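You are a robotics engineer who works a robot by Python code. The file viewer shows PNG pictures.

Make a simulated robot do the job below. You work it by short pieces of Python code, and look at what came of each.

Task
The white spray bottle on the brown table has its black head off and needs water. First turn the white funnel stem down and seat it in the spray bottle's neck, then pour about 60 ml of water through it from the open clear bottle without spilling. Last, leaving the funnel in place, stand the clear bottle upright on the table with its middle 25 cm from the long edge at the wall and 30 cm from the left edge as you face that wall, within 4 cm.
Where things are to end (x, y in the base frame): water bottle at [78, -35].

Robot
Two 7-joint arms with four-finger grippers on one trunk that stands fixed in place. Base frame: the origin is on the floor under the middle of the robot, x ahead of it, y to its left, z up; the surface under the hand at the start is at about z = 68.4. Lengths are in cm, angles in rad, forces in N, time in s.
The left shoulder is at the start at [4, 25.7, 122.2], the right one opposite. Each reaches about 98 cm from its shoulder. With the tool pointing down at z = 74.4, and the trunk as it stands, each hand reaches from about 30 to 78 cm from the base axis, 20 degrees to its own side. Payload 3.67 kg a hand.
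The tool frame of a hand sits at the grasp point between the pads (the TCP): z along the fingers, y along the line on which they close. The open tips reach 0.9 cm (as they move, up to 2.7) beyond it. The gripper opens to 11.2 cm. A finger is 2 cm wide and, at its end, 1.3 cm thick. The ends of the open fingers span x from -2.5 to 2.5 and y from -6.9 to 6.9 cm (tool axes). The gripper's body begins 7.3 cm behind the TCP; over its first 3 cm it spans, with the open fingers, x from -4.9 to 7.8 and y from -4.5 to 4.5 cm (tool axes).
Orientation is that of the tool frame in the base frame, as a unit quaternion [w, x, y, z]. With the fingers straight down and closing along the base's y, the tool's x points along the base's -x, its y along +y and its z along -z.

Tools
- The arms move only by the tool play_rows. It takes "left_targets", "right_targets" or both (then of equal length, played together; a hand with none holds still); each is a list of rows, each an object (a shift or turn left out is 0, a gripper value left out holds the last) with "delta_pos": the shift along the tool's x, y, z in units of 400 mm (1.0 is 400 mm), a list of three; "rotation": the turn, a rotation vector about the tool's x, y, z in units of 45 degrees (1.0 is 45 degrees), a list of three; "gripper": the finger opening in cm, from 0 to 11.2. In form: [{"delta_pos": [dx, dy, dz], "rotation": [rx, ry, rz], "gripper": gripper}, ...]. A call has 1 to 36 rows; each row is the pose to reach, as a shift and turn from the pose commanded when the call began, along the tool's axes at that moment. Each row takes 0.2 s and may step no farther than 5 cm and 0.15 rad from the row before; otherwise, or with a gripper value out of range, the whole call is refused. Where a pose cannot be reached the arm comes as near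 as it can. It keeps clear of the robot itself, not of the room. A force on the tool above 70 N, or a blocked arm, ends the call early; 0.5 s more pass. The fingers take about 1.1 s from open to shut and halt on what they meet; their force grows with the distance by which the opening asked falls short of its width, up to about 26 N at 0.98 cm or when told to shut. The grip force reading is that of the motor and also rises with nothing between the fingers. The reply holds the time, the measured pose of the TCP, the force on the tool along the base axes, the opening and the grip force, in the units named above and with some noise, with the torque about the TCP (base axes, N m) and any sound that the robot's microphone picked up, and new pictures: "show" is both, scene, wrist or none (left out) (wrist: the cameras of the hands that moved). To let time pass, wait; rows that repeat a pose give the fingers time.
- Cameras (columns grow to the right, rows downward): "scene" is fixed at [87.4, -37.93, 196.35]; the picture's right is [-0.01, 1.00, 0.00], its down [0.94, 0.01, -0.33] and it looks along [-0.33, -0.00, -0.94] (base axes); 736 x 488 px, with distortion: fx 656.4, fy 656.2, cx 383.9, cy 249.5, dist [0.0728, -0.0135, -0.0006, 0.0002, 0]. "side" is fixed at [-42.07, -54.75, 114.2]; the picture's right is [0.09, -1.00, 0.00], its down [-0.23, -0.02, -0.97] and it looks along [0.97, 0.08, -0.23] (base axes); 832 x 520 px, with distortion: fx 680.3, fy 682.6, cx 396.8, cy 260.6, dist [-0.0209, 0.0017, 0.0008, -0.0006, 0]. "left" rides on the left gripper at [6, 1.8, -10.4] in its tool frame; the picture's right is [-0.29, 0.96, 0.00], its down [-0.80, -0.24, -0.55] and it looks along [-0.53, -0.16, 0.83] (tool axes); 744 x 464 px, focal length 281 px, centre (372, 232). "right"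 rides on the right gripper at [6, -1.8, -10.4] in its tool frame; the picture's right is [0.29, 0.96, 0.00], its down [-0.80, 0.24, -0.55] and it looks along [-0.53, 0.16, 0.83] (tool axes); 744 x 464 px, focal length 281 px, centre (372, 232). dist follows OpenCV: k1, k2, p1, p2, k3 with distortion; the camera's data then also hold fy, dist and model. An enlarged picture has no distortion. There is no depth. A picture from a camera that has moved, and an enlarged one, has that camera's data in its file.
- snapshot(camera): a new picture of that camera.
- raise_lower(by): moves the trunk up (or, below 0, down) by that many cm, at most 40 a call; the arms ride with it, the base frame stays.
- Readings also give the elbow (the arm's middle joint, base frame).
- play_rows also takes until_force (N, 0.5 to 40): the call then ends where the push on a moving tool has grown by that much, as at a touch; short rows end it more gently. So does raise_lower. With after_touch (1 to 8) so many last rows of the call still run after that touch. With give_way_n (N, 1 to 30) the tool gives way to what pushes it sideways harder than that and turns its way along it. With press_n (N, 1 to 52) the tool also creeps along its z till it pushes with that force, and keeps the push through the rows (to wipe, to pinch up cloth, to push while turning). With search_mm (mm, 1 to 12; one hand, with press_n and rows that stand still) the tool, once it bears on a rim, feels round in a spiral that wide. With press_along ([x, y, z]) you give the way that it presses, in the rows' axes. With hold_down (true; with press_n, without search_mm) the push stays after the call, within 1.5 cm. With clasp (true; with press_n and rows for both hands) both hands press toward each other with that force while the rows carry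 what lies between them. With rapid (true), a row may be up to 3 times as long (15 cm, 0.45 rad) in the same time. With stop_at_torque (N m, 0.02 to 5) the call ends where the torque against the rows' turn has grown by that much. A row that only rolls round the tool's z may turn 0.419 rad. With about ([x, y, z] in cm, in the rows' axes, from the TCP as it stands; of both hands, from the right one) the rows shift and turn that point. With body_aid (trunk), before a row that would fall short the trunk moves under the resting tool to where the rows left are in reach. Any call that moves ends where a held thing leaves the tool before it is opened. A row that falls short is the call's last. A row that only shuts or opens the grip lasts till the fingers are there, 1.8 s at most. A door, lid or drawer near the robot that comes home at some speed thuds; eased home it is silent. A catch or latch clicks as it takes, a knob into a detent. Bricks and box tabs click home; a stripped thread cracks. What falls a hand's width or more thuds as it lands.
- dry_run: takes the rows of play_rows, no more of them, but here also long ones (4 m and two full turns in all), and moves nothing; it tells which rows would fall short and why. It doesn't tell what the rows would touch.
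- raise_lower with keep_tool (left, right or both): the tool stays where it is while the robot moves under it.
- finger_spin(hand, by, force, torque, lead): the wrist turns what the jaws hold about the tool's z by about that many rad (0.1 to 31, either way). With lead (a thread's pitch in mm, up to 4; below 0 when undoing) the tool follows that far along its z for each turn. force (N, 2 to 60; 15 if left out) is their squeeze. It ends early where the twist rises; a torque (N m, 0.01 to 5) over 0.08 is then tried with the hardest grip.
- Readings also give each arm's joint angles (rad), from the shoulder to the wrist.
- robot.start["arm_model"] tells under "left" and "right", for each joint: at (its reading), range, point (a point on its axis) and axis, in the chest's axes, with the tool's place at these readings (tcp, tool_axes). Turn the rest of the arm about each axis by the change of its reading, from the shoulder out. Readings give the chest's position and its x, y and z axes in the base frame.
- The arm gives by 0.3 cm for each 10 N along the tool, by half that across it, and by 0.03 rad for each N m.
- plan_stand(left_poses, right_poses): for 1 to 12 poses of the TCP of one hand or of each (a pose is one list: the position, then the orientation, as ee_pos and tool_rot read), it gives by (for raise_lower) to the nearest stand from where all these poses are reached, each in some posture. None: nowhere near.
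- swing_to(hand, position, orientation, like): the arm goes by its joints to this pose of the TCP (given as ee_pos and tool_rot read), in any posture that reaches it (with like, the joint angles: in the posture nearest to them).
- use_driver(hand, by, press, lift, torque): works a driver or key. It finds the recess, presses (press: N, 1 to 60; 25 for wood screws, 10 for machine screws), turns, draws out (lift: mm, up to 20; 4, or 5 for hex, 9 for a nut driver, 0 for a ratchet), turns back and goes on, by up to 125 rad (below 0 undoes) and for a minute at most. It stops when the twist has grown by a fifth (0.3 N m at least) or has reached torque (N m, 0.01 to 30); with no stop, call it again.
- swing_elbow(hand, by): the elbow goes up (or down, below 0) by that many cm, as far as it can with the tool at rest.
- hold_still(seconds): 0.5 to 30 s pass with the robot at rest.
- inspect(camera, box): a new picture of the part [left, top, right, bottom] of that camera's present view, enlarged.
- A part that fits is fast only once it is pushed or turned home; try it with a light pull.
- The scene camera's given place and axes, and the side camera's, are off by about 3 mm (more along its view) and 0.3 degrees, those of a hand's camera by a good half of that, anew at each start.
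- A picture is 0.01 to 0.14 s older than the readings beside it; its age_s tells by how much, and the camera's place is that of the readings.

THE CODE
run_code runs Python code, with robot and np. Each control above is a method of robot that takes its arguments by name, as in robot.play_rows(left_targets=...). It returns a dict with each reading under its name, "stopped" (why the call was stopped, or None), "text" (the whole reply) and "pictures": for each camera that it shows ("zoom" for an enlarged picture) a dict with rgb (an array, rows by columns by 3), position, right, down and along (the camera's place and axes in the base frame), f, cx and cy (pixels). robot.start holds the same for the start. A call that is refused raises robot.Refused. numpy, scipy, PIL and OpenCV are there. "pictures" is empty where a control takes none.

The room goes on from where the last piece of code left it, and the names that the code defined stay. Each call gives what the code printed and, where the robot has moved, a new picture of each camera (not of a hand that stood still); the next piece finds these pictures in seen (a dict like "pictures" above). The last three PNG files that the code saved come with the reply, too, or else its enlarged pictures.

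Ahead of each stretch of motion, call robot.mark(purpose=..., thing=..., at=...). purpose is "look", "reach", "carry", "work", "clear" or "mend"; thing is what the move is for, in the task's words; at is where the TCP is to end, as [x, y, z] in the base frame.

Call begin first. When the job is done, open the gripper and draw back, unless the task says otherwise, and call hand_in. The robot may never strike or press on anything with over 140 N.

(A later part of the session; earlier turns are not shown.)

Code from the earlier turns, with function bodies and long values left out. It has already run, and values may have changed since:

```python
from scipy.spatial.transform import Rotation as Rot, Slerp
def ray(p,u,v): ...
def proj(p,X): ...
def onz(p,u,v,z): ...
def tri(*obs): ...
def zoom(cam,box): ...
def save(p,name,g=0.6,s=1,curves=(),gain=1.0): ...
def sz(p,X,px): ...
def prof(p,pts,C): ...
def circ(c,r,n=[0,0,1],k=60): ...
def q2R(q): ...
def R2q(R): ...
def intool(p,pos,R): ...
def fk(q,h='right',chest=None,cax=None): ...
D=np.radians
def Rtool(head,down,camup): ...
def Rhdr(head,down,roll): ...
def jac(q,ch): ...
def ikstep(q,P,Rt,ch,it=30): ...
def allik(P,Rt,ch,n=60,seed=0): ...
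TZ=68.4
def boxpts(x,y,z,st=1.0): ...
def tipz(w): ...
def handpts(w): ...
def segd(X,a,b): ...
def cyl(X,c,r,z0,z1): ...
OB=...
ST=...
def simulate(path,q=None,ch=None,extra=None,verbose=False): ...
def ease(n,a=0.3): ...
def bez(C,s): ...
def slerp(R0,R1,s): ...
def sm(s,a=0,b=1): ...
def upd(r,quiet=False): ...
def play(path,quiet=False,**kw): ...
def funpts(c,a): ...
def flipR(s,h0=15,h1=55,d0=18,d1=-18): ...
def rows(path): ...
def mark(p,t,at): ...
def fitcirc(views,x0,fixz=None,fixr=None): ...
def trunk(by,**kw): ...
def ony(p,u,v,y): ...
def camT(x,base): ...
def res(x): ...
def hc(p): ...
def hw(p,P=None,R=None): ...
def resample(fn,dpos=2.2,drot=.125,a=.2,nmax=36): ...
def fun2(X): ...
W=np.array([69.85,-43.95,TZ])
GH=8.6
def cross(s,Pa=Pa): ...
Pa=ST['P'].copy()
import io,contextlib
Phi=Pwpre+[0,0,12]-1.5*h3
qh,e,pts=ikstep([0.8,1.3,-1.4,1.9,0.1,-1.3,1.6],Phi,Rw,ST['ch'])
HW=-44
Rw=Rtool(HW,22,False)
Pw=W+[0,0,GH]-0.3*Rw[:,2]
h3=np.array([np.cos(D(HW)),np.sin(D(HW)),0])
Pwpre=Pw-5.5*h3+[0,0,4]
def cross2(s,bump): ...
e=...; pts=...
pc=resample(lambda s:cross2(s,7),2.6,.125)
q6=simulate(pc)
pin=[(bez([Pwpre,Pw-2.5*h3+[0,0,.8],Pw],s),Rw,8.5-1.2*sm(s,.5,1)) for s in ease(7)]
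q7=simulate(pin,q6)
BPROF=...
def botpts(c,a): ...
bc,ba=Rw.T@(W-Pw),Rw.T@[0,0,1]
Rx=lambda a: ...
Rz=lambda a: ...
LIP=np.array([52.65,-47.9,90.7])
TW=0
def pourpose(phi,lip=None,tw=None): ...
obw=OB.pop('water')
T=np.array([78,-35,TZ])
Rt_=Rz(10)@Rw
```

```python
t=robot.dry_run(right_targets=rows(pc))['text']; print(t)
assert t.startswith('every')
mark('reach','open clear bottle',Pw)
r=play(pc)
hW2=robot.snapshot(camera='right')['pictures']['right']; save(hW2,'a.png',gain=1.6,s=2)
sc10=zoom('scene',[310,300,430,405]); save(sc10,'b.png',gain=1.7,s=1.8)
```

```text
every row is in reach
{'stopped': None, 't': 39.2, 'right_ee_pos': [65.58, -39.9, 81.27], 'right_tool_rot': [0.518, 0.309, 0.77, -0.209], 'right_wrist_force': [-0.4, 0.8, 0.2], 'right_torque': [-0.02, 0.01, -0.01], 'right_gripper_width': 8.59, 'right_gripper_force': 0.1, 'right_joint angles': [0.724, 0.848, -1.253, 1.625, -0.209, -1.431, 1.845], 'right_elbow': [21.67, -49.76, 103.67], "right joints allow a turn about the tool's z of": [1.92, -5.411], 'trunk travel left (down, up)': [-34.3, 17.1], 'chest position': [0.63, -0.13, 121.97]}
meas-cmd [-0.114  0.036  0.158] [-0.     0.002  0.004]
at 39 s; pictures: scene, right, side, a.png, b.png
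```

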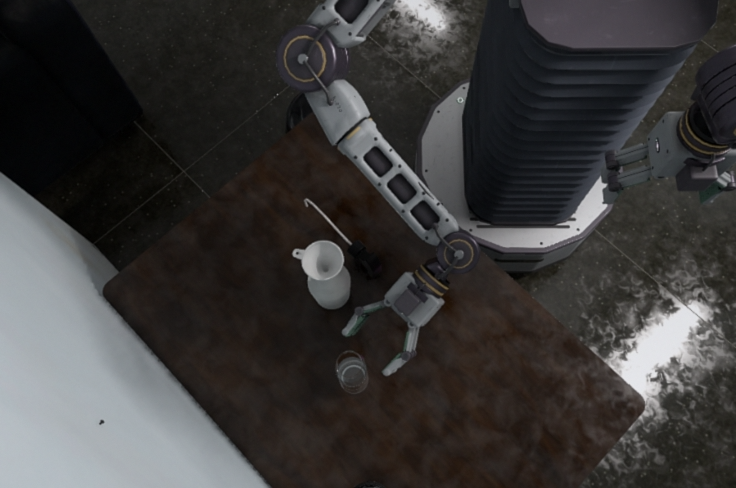

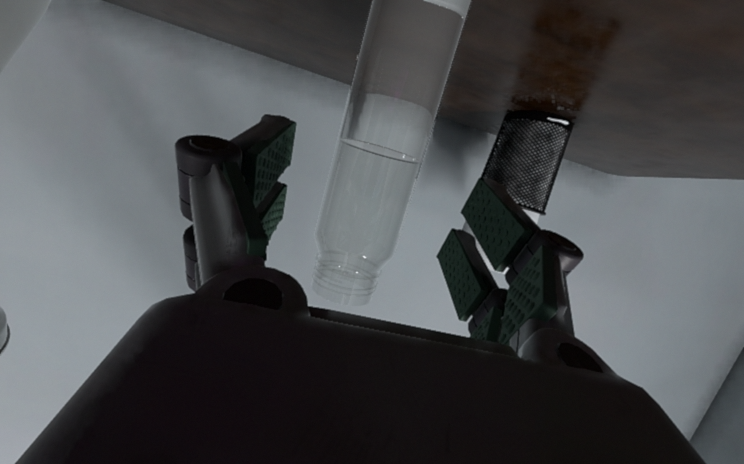

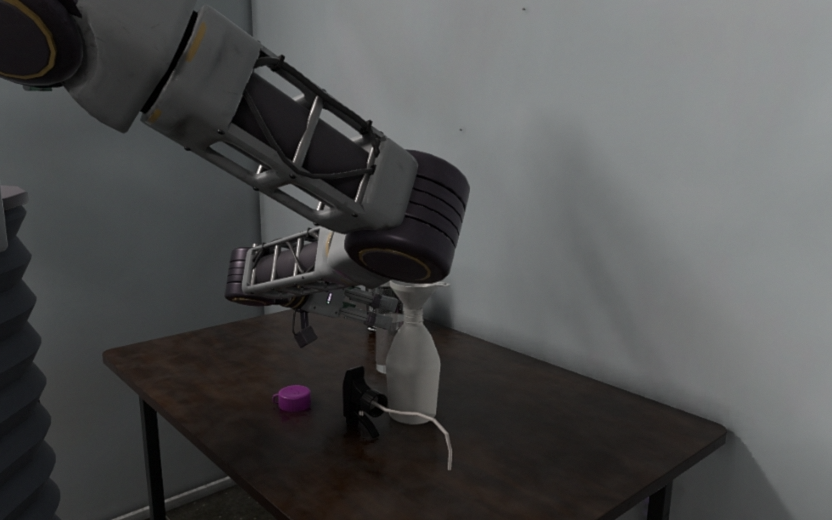

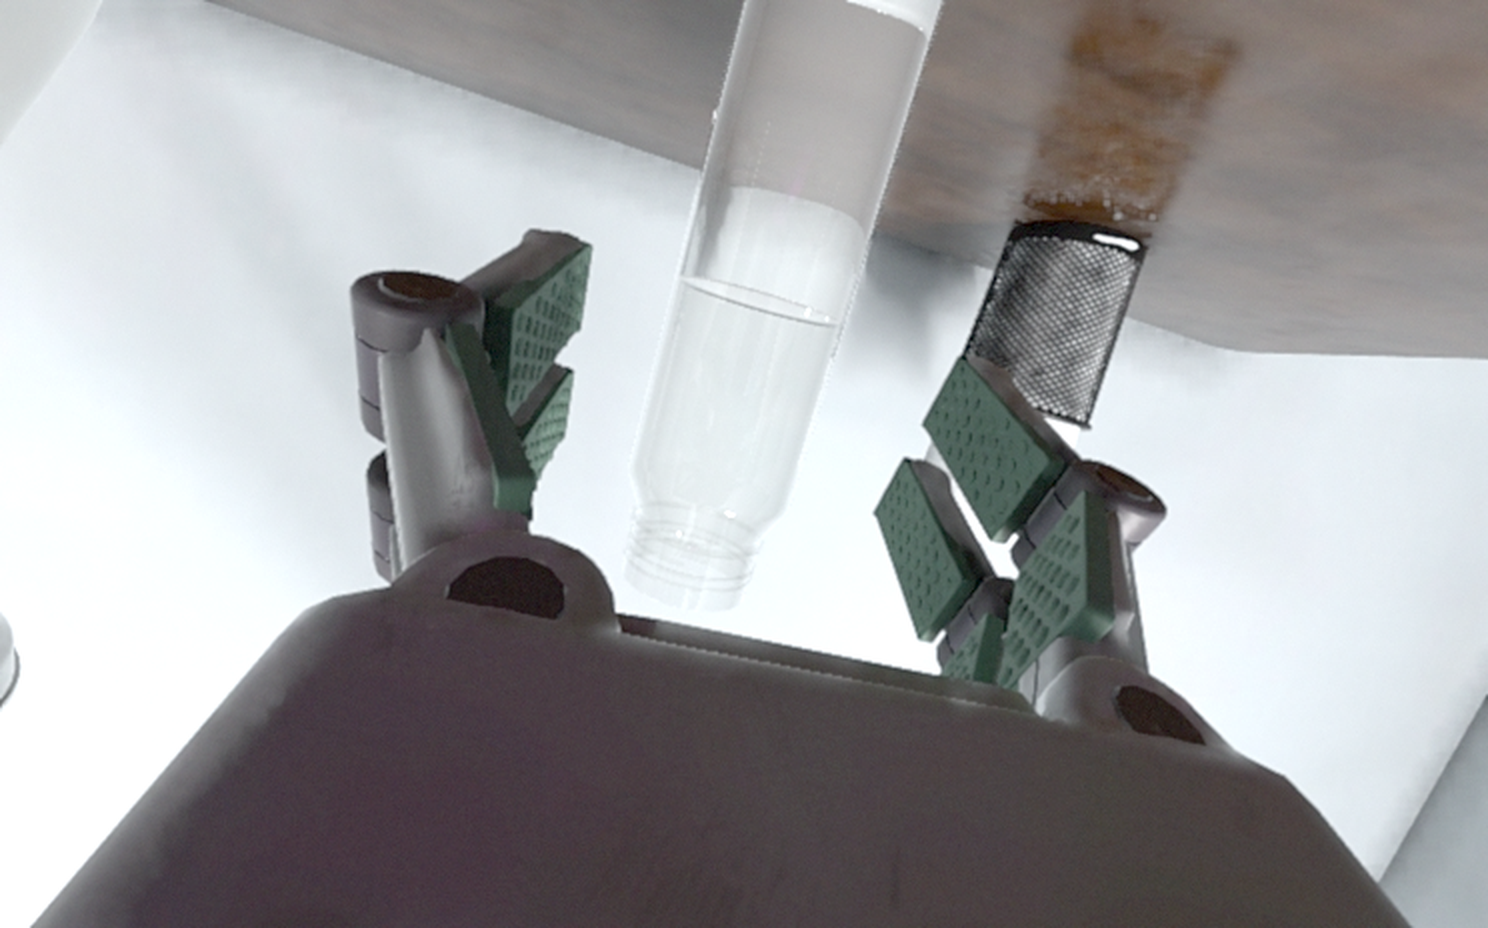

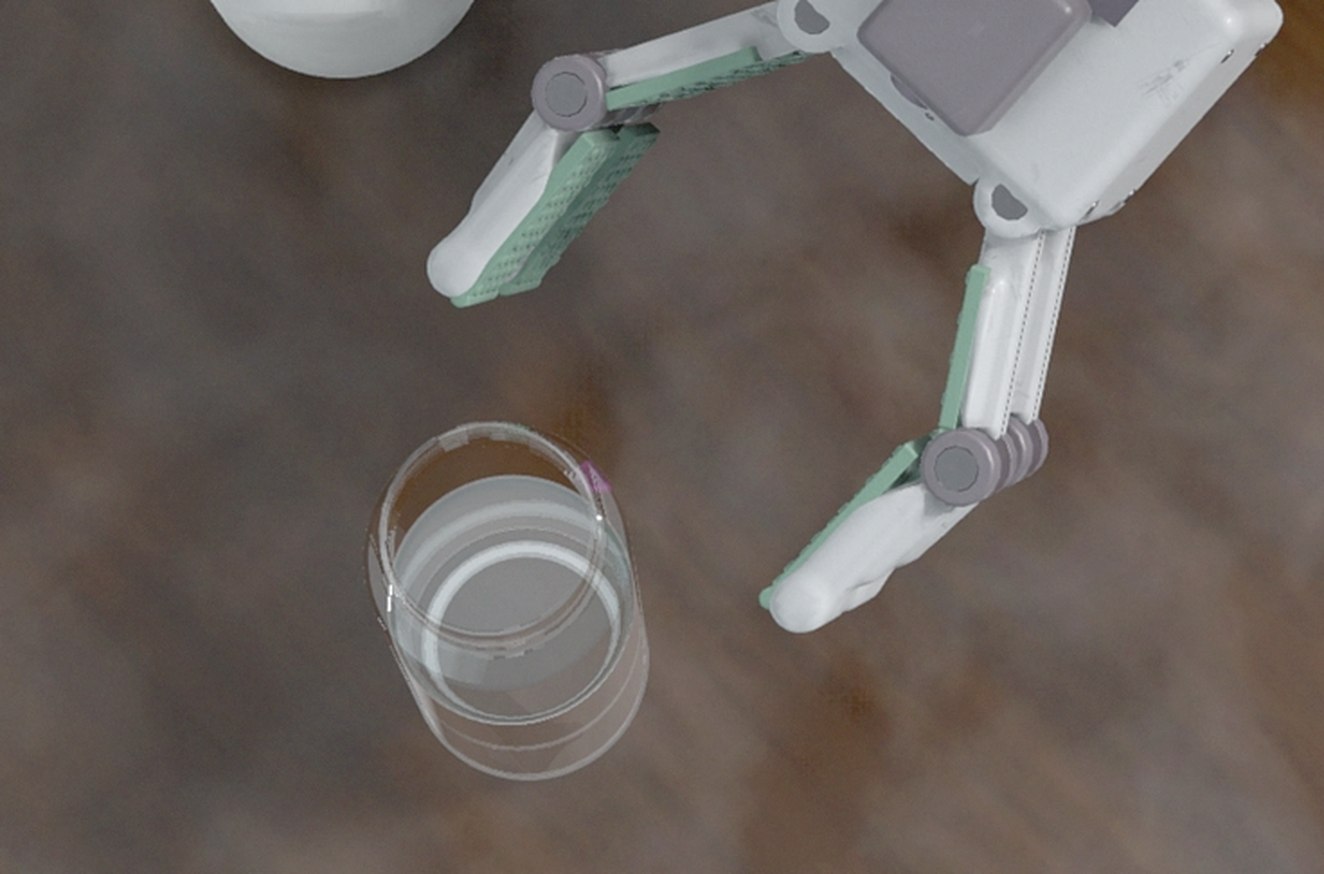

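```python
def savec(p,name,s=1,curves=(),lo=1,hi=99.5):
    a=p['rgb'].astype(float);l,h=np.percentile(a,[lo,hi]);q=dict(p);q['rgb']=np.clip((a-l)/(h-l),0,1)*255;save(q,name,g=1,s=s,curves=curves)
hW3=zoom('right',[310,125,430,315]); savec(hW3,'a.png',2,lo=35)
hW4=zoom('right',[330,0,480,180]); save(hW4,'b.png',s=2,gain=1.3,g=.8)
Pm3,Rm3=ST['Pm'].copy(),ST['Rm'].copy()
h=hw(hW2)
print(prof(h,[(u/2,v/2) for u,v in [(743,0),(703,165),(632,470),(944,0),(880,220),(834,355),(786,507),(683,279),(835,325)]],W))
for nm,uv,t in [('kn-y',(566,94),[-2.6,-5.7,-2.95]),('kn+y',(957,468),[-2.6,5.7,-2.95])]:
    X=Rm3@t+Pm3; Y=onz(sc10,uv[0]/1.8,uv[1]/1.8,X[2]); print(nm,Y-X)
print(onz(sc10,512/1.8,600/1.8,78),onz(sc10,492/1.8,530/1.8,87.5))
```

```text
[(-2.72, 1.99), (-2.71, 6.37), (-2.58, 15.66), (2.68, 0.5), (2.75, 6.43), (2.6, 10.51), (2.53, 15.51), (-2.48, 9.58), (2.37, 9.64)]
kn-y [-0.255  0.041  0.   ]
kn+y [-0.473 -0.02   0.   ]
[ 69.573 -43.896  78.   ] [ 69.634 -43.855  87.5  ]
at 39 s; pictures: a.png, b.png
```

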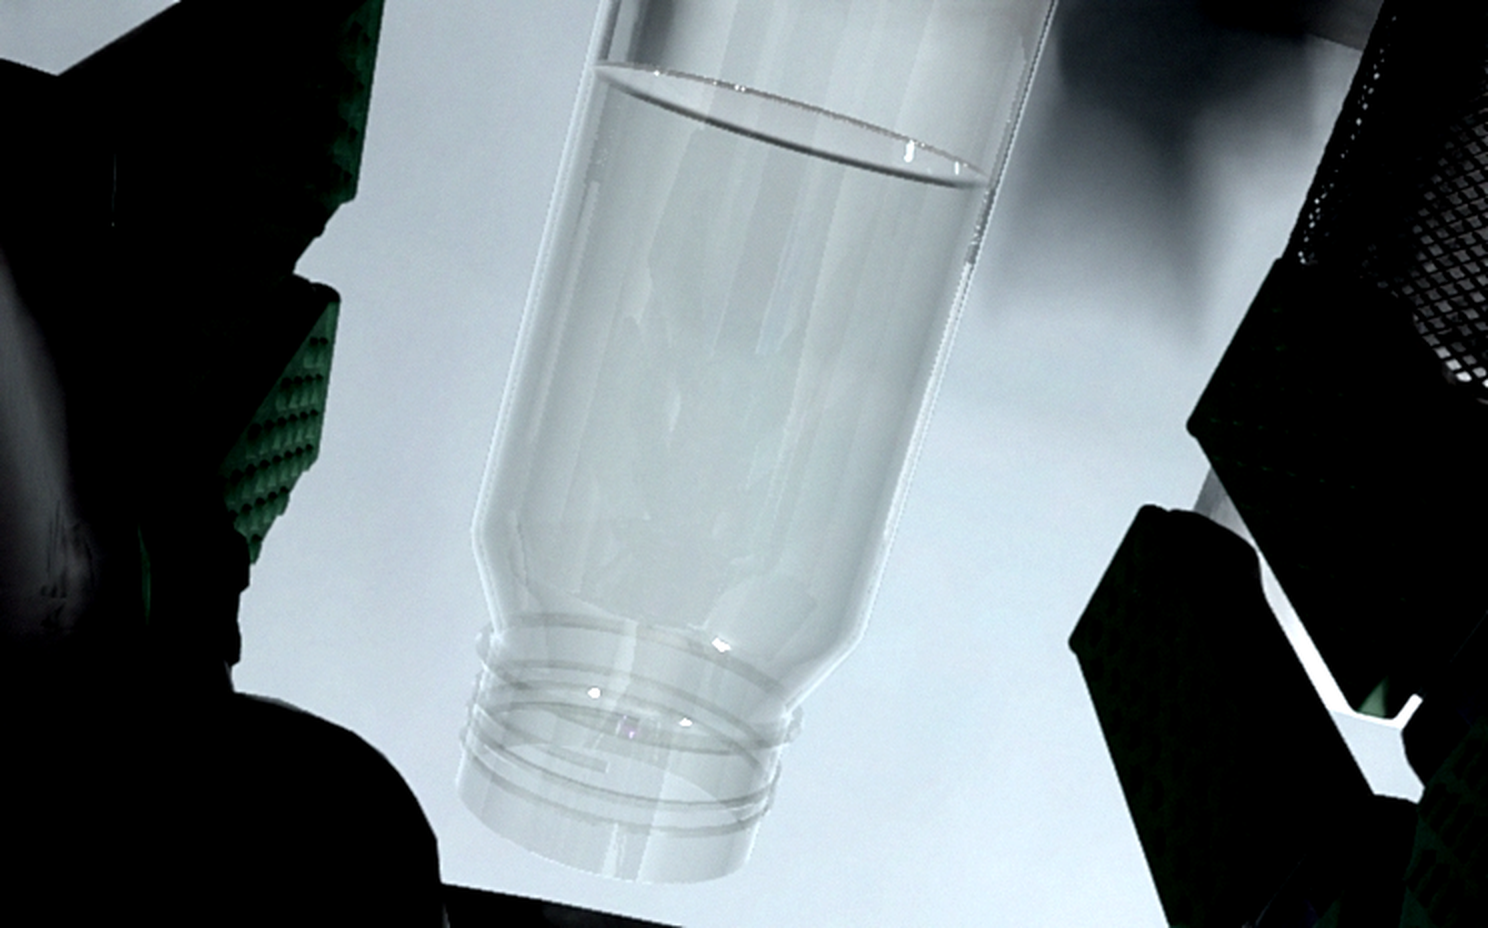

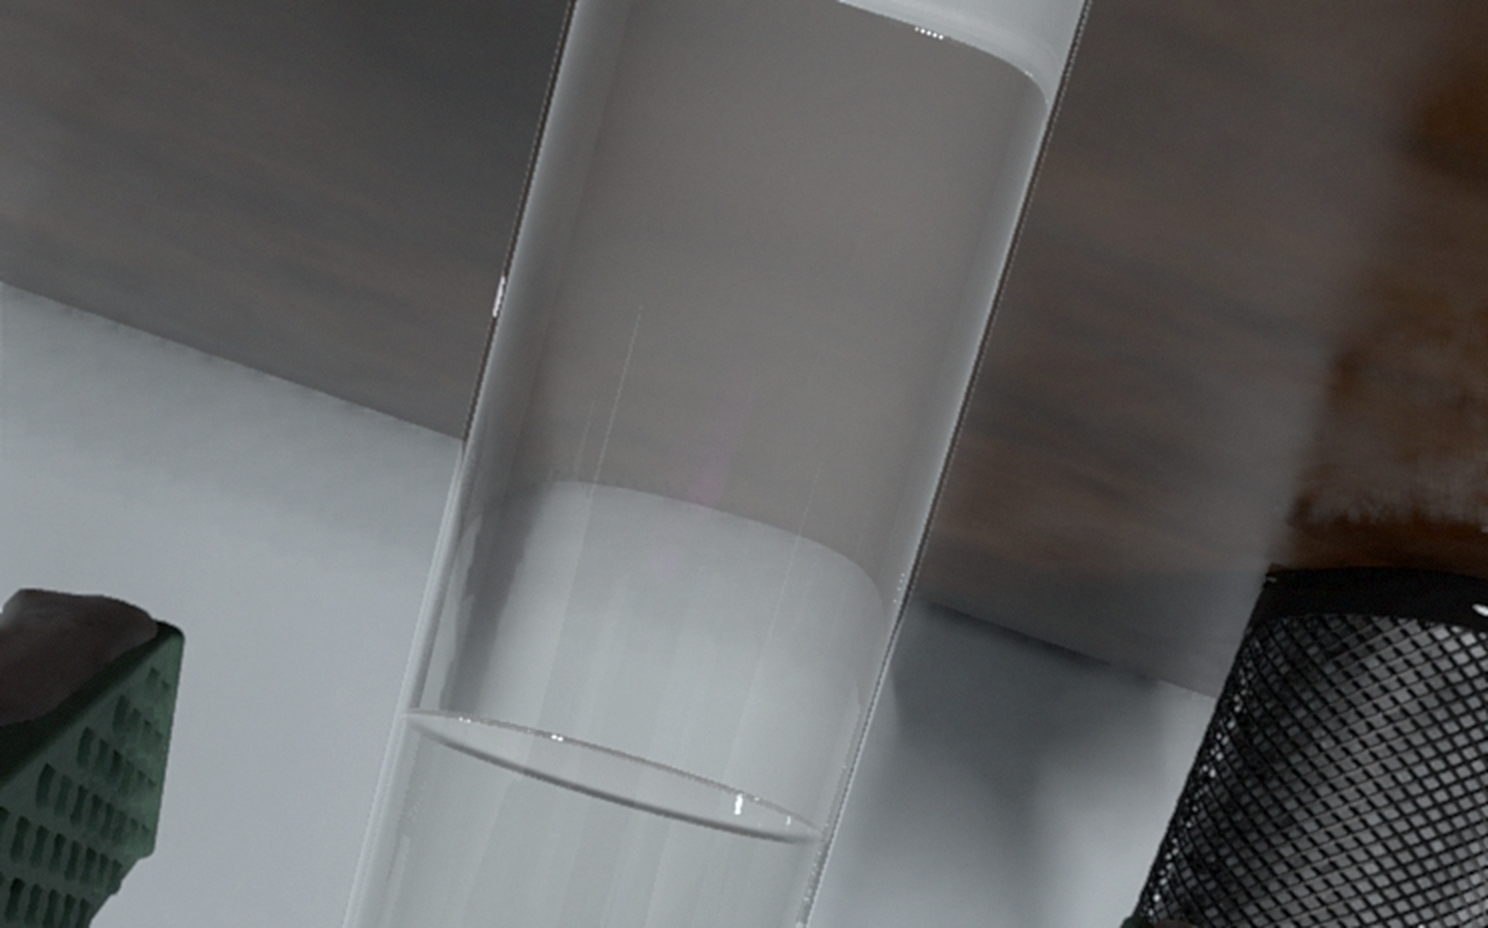

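```python
W=np.array([69.93,-43.97,TZ])
h=hw(hW3)
print(prof(h,[(u/2,v/2) for u,v in [(598,0),(471,538),(491,630),(475,642),(456,785),(1058,0),(972,262),(862,635),(790,703),(804,725),(748,865),(594,66),(988,186)]],W))
h=hw(hW4)
print(prof(h,[(u/2,v/2) for u,v in [(568,0),(577,0),(459,440),(467,440),(1092,0),(1084,0),(912,600),(905,598)]],W))
Pw=W+[0,0,GH]-0.3*Rw[:,2]+[0.04,0,-.08]
Ps=ST['P'].copy()
pin=[(bez([Ps,Pw-2.5*h3+[0,0,.8],Pw],s),Rw,8.5-1.3*sm(s,.5,1)) for s in ease(7)]+[(Pw,Rw,w) for w in (6.4,5.8,5.3,4.7,4.7)]
r=play(pin)
hW5=zoom('right',[250,0,560,330]); save(hW5,'a.png',gain=1.2,s=2,g=.9)
sc11=zoom('scene',[305,315,410,410]); save(sc11,'b.png',gain=1.7,s=1.8)
```

```text
[(-2.8, 8.8), (-2.74, 15.71), (-2.2, 16.89), (-2.36, 17.1), (-2.15, 19.14), (2.66, 7.29), (2.58, 10.57), (2.61, 15.6), (1.95, 16.81), (2.21, 17.04), (2.02, 19.19), (-2.66, 9.56), (2.5, 9.63)]
[(-2.8, 1.97), (-2.71, 1.93), (-2.81, 6.53), (-2.72, 6.5), (2.69, 0.45), (2.61, 0.46), (2.7, 6.78), (2.62, 6.77)]
{'stopped': None, 't': 42.8, 'right_ee_pos': [69.79, -43.68, 77.11], 'right_tool_rot': [0.519, 0.313, 0.768, -0.209], 'right_wrist_force': [-0.3, -0.5, 0.5], 'right_mean force': [-0.11, -0.24, 0.38], 'right_torque': [-0.03, -0.03, 0.02], 'right_gripper_width': 5.35, 'right_gripper_force': 17.6, 'right_joint angles': [0.745, 0.77, -1.267, 1.368, -0.229, -1.262, 1.89], 'right_elbow': [23.44, -47.72, 102.95], "right joints allow a turn about the tool's z of": [1.92, -5.411], 'trunk travel left (down, up)': [-34.3, 17.1], 'chest position': [0.53, -0.11, 122.12]}
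meas-cmd [0.02  0.097 0.078] [ 0.003 -0.003 -0.003]
at 43 s; pictures: scene, right, side, a.png, b.png
```

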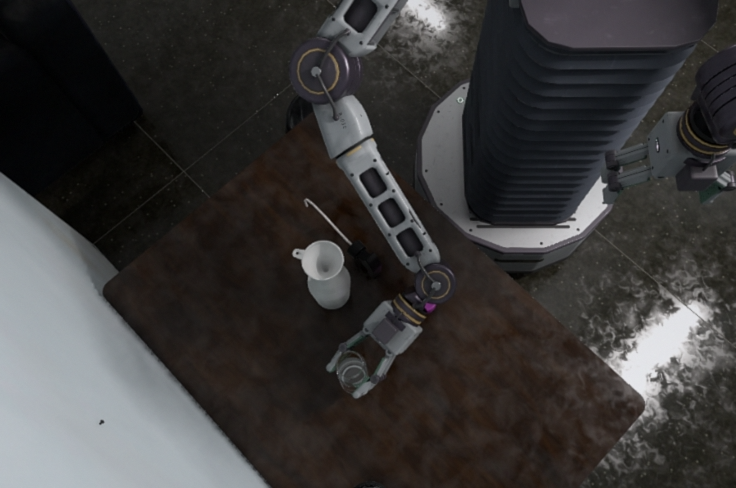

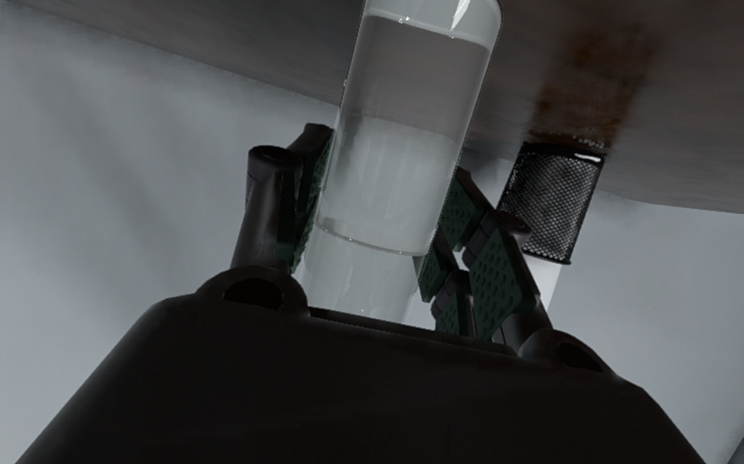

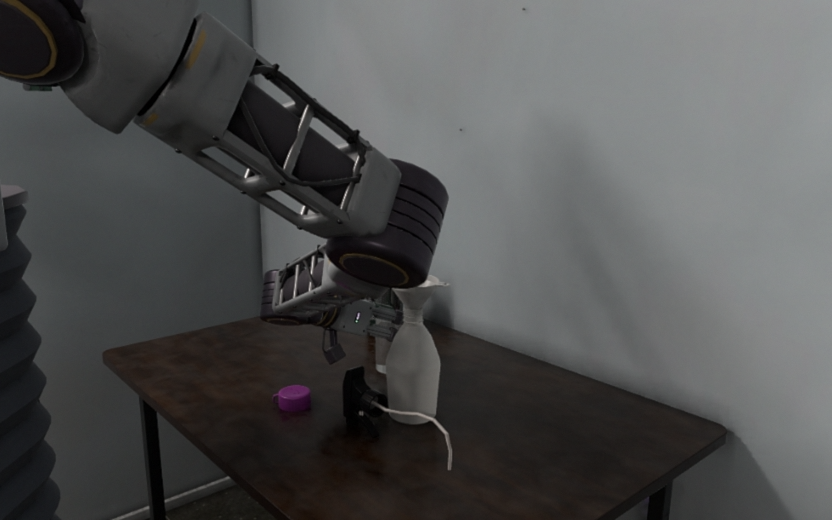

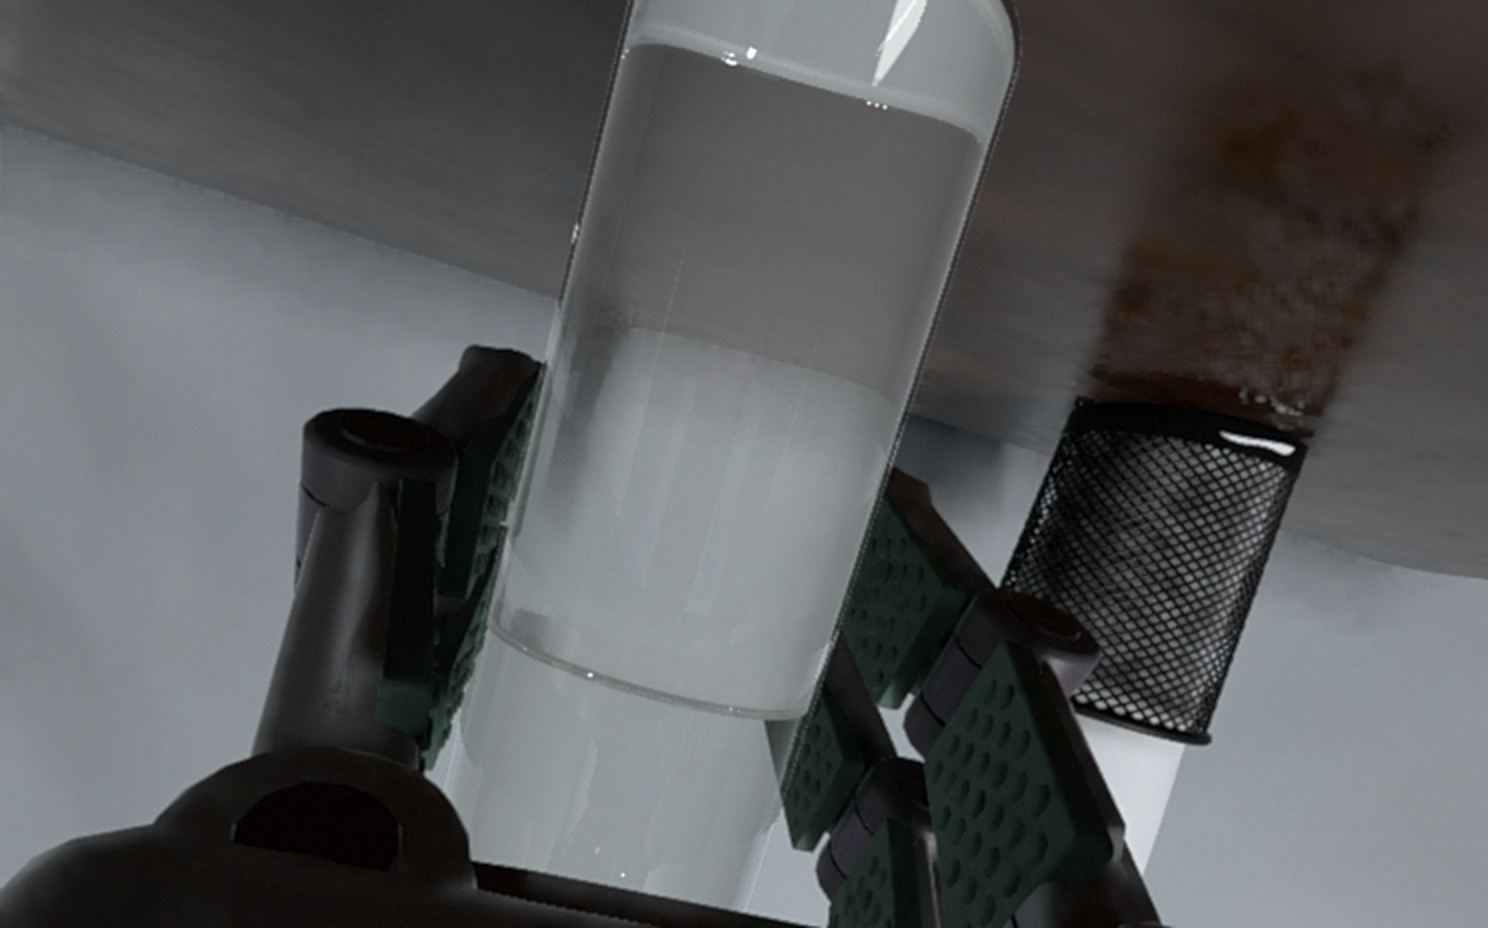

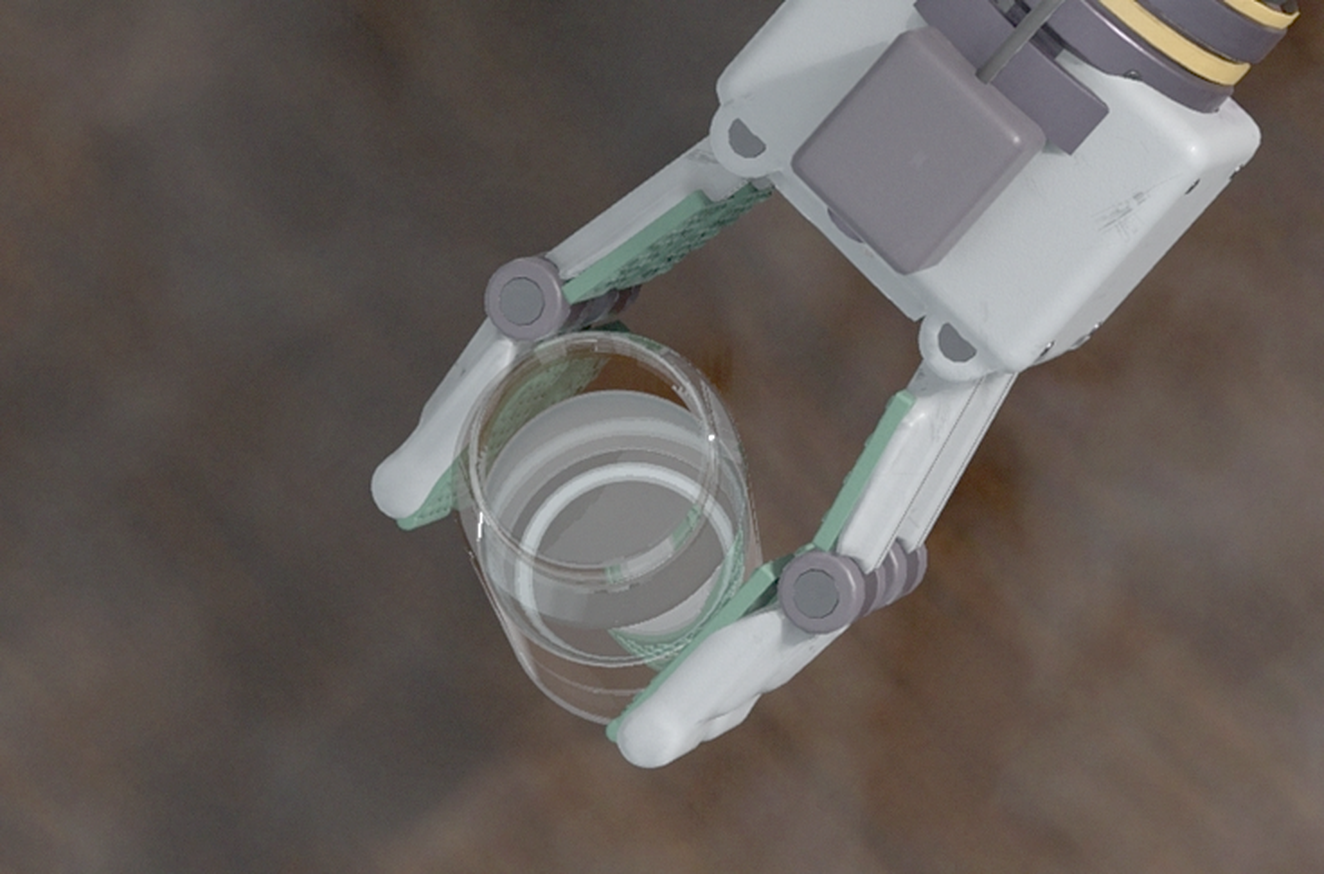

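```python
Pwm,Rwm=ST['Pm'].copy(),ST['Rm'].copy()
bc,ba=Rw.T@(W-Pw-[0,0,.08]),Rw.T@[0,0,1]; print(bc,ba)
hs=np.linspace(0.15,19.13,950); RIN=2.63
rin=np.interp(hs,[0.15,.5,15.6,16.85,19.13],[2.4,RIN,RIN,2.02,2.02])
def vol(phi,lev):
    # lev: height of the surface above the bottle's base centre
    s,c=np.sin(D(phi)),np.cos(D(phi)); u=np.clip((lev-hs*c)/max(s,1e-6)/rin,-1,1)
    return float(np.trapezoid(rin**2*(np.pi/2+np.arcsin(u)+u*np.sqrt(1-u*u)),hs))
def liplev(phi): return 19.13*np.cos(D(phi))-2.02*np.sin(D(phi))
V0=vol(0,9.6); print('V0',V0,'cap',vol(0,19.13))
for phi in np.arange(72,86,1.): print(phi,[round(V0-vol(phi,liplev(phi)+hh),1) for hh in (0,.1,.2,.3,.4)])
FC=np.array([52.62,-48.85,89.25]); rimpts=circ(FC,3.6,k=120)
def bdist(X,base,a):
    hh=(X-base)@a; rr=np.linalg.norm(X-base-np.outer(hh,a),axis=1)
    H=np.linspace(0,19.13,200);Rr_=np.interp(H,[0,15.6,16.8,17.05,17.3,17.9,18.6,19.13],[2.72,2.72,2.15,2.32,2.12,2.25,2.25,2.12])
    return np.hypot(hh[:,None]-H,rr[:,None]-Rr_).min()
def lipfor(phi,cl=.7,dy=.9):
    for z in np.arange(4.5,0,-.02):
        lip=FC+[0,dy,z]; base=lip-Rx(phi)@[0,-2.1,19.12]
        if bdist(rimpts,base,Rx(phi)[:,2])<cl: return lip
for phi in (55,60,65,70,74,78,82,85): print(phi,lipfor(phi))
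def carry(s):
    phi=72*sm(s,.17,1.12)/sm(1,.17,1.12)
    l0=Pw+Rw@bc+[0,-2.1,19.12]; l1=lipfor(72,.9)
    lip=bez([l0,l0+[0,0,9],[62,-44.5,98],l1+[0.5,.8,3],l1],s)
    return (*pourpose(phi,lip,0),4.7)
pl_=resample(carry,1.5,.075,a=.3); print(len(pl_)); print(np.array([p[0] for p in pl_]))
obw=OB.pop('water',obw)
simulate(pl_,extra=botpts(bc,ba))
```

```text
[ 7.985 -0.028  3.495] [-0.927  0.    -0.375]
V0 204.70303230438532 cap 385.59591583472456
72.0 [-64.0, -70.0, -75.9, -81.7, -87.4]
73.0 [-55.5, -61.9, -68.2, -74.4, -80.4]
74.0 [-46.1, -52.9, -59.6, -66.1, -72.6]
75.0 [-35.4, -42.7, -49.8, -56.8, -63.7]
76.0 [-23.2, -31.0, -38.7, -46.2, -53.6]
77.0 [-9.4, -17.7, -25.9, -34.0, -42.0]
78.0 [5.4, -3.1, -11.7, -20.2, -28.6]
79.0 [20.9, 12.2, 3.5, -5.3, -14.0]
80.0 [36.8, 28.0, 19.2, 10.3, 1.4]
81.0 [52.9, 44.1, 35.3, 26.3, 17.3]
82.0 [69.0, 60.3, 51.5, 42.5, 33.4]
83.0 [85.0, 76.5, 67.7, 58.8, 49.8]
84.0 [100.8, 92.4, 83.8, 75.0, 66.1]
85.0 [116.3, 108.1, 99.7, 91.0, 82.2]
55 [ 52.62 -47.95  92.75]
60 [ 52.62 -47.95  92.33]
65 [ 52.62 -47.95  91.95]
70 [ 52.62 -47.95  91.59]
74 [ 52.62 -47.95  91.29]
78 [ 52.62 -47.95  90.99]
82 [ 52.62 -47.95  90.73]
85 [ 52.62 -47.95  90.53]
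36
[[ 69.769 -43.777  77.151]
 [ 69.767 -43.776  77.327]
 [ 69.757 -43.774  77.61 ]
 [ 69.73  -43.769  78.044]
 [ 69.664 -43.758  78.656]
 [ 69.521 -43.734  79.453]
 [ 69.249 -43.694  80.418]
 [ 68.778 -43.635  81.496]
 [ 68.058 -43.517  82.588]
 [ 67.18  -43.204  83.535]
 [ 66.274 -42.773  84.281]
 [ 65.395 -42.297  84.872]
 [ 64.546 -41.808  85.364]
 [ 63.724 -41.319  85.793]
 [ 62.923 -40.84   86.182]
 [ 62.141 -40.374  86.544]
 [ 61.375 -39.927  86.889]
 [ 60.622 -39.502  87.224]
 [ 59.882 -39.102  87.553]
 [ 59.153 -38.729  87.879]
 [ 58.436 -38.388  88.203]
 [ 57.731 -38.08   88.525]
 [ 57.037 -37.809  88.846]
 [ 56.356 -37.577  89.162]
 [ 55.69  -37.388  89.473]
 [ 55.044 -37.245  89.772]
 [ 54.439 -37.153  90.046]
 [ 53.9   -37.112  90.281]
 [ 53.446 -37.112  90.464]
 [ 53.088 -37.143  90.591]
 [ 52.827 -37.189  90.664]
 [ 52.655 -37.238  90.693]
 [ 52.554 -37.279  90.694]
 [ 52.501 -37.309  90.682]
 [ 52.474 -37.329  90.668]
 [ 52.46  -37.343  90.655]]
{'table': (0.04, 0), 'wall': (20.19, 0), 'spray': (5.51, 35), 'holder': (13.31, 0), 'head': (5.85, 0), 'funnel': (0.77, 35), 'cap': (4.07, 0)} q [ 0.543  1.606 -0.981  2.201  0.776 -0.563  2.307] elbow [  6.362 -60.772 121.885]
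at 43 s; pictures: none, as the robot has not moved
```

```python
t=robot.dry_run(right_targets=rows(pl_))['text']; print(t); assert t.startswith('every')
mark('carry','open clear bottle',pl_[-1][0])
r=play(pl_)
def looks(tag):
    d={'hand':zoom('right',[250,0,560,330]),'side':zoom('side',[255,215,455,330]),'scene':zoom('scene',[285,215,455,310]),'P':ST['Pm'].copy(),'R':ST['Rm'].copy()}
    PIC[tag]=d; save(d['hand'],'a.png',gain=1.3,s=2,g=.7); save(d['side'],'b.png',gain=1.4,s=1.8,g=.9); save(d['scene'],'c.png',gain=1.4,s=2)
PIC={}
looks(72)
```

```text
every row is in reach
{'stopped': None, 't': 50.4, 'right_ee_pos': [52.4, -37.27, 90.85], 'right_tool_rot': [0.237, 0.554, 0.747, 0.281], 'right_wrist_force': [-0.3, 0.8, -2.7], 'right_torque': [-0.06, -0.02, 0.01], 'right_gripper_width': 5.35, 'right_gripper_force': 17.2, 'right_joint angles': [0.525, 1.621, -0.96, 2.222, 0.764, -0.565, 2.325], 'right_elbow': [6.0, -60.86, 122.33], "right joints allow a turn about the tool's z of": [0.698, -5.236], 'trunk travel left (down, up)': [-34.3, 17.1], 'chest position': [0.4, -0.14, 122.13]}
meas-cmd [-0.06   0.073  0.195] [-0.004  0.001  0.005]
at 51 s; pictures: scene, right, side, a.png, b.png, c.png
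```

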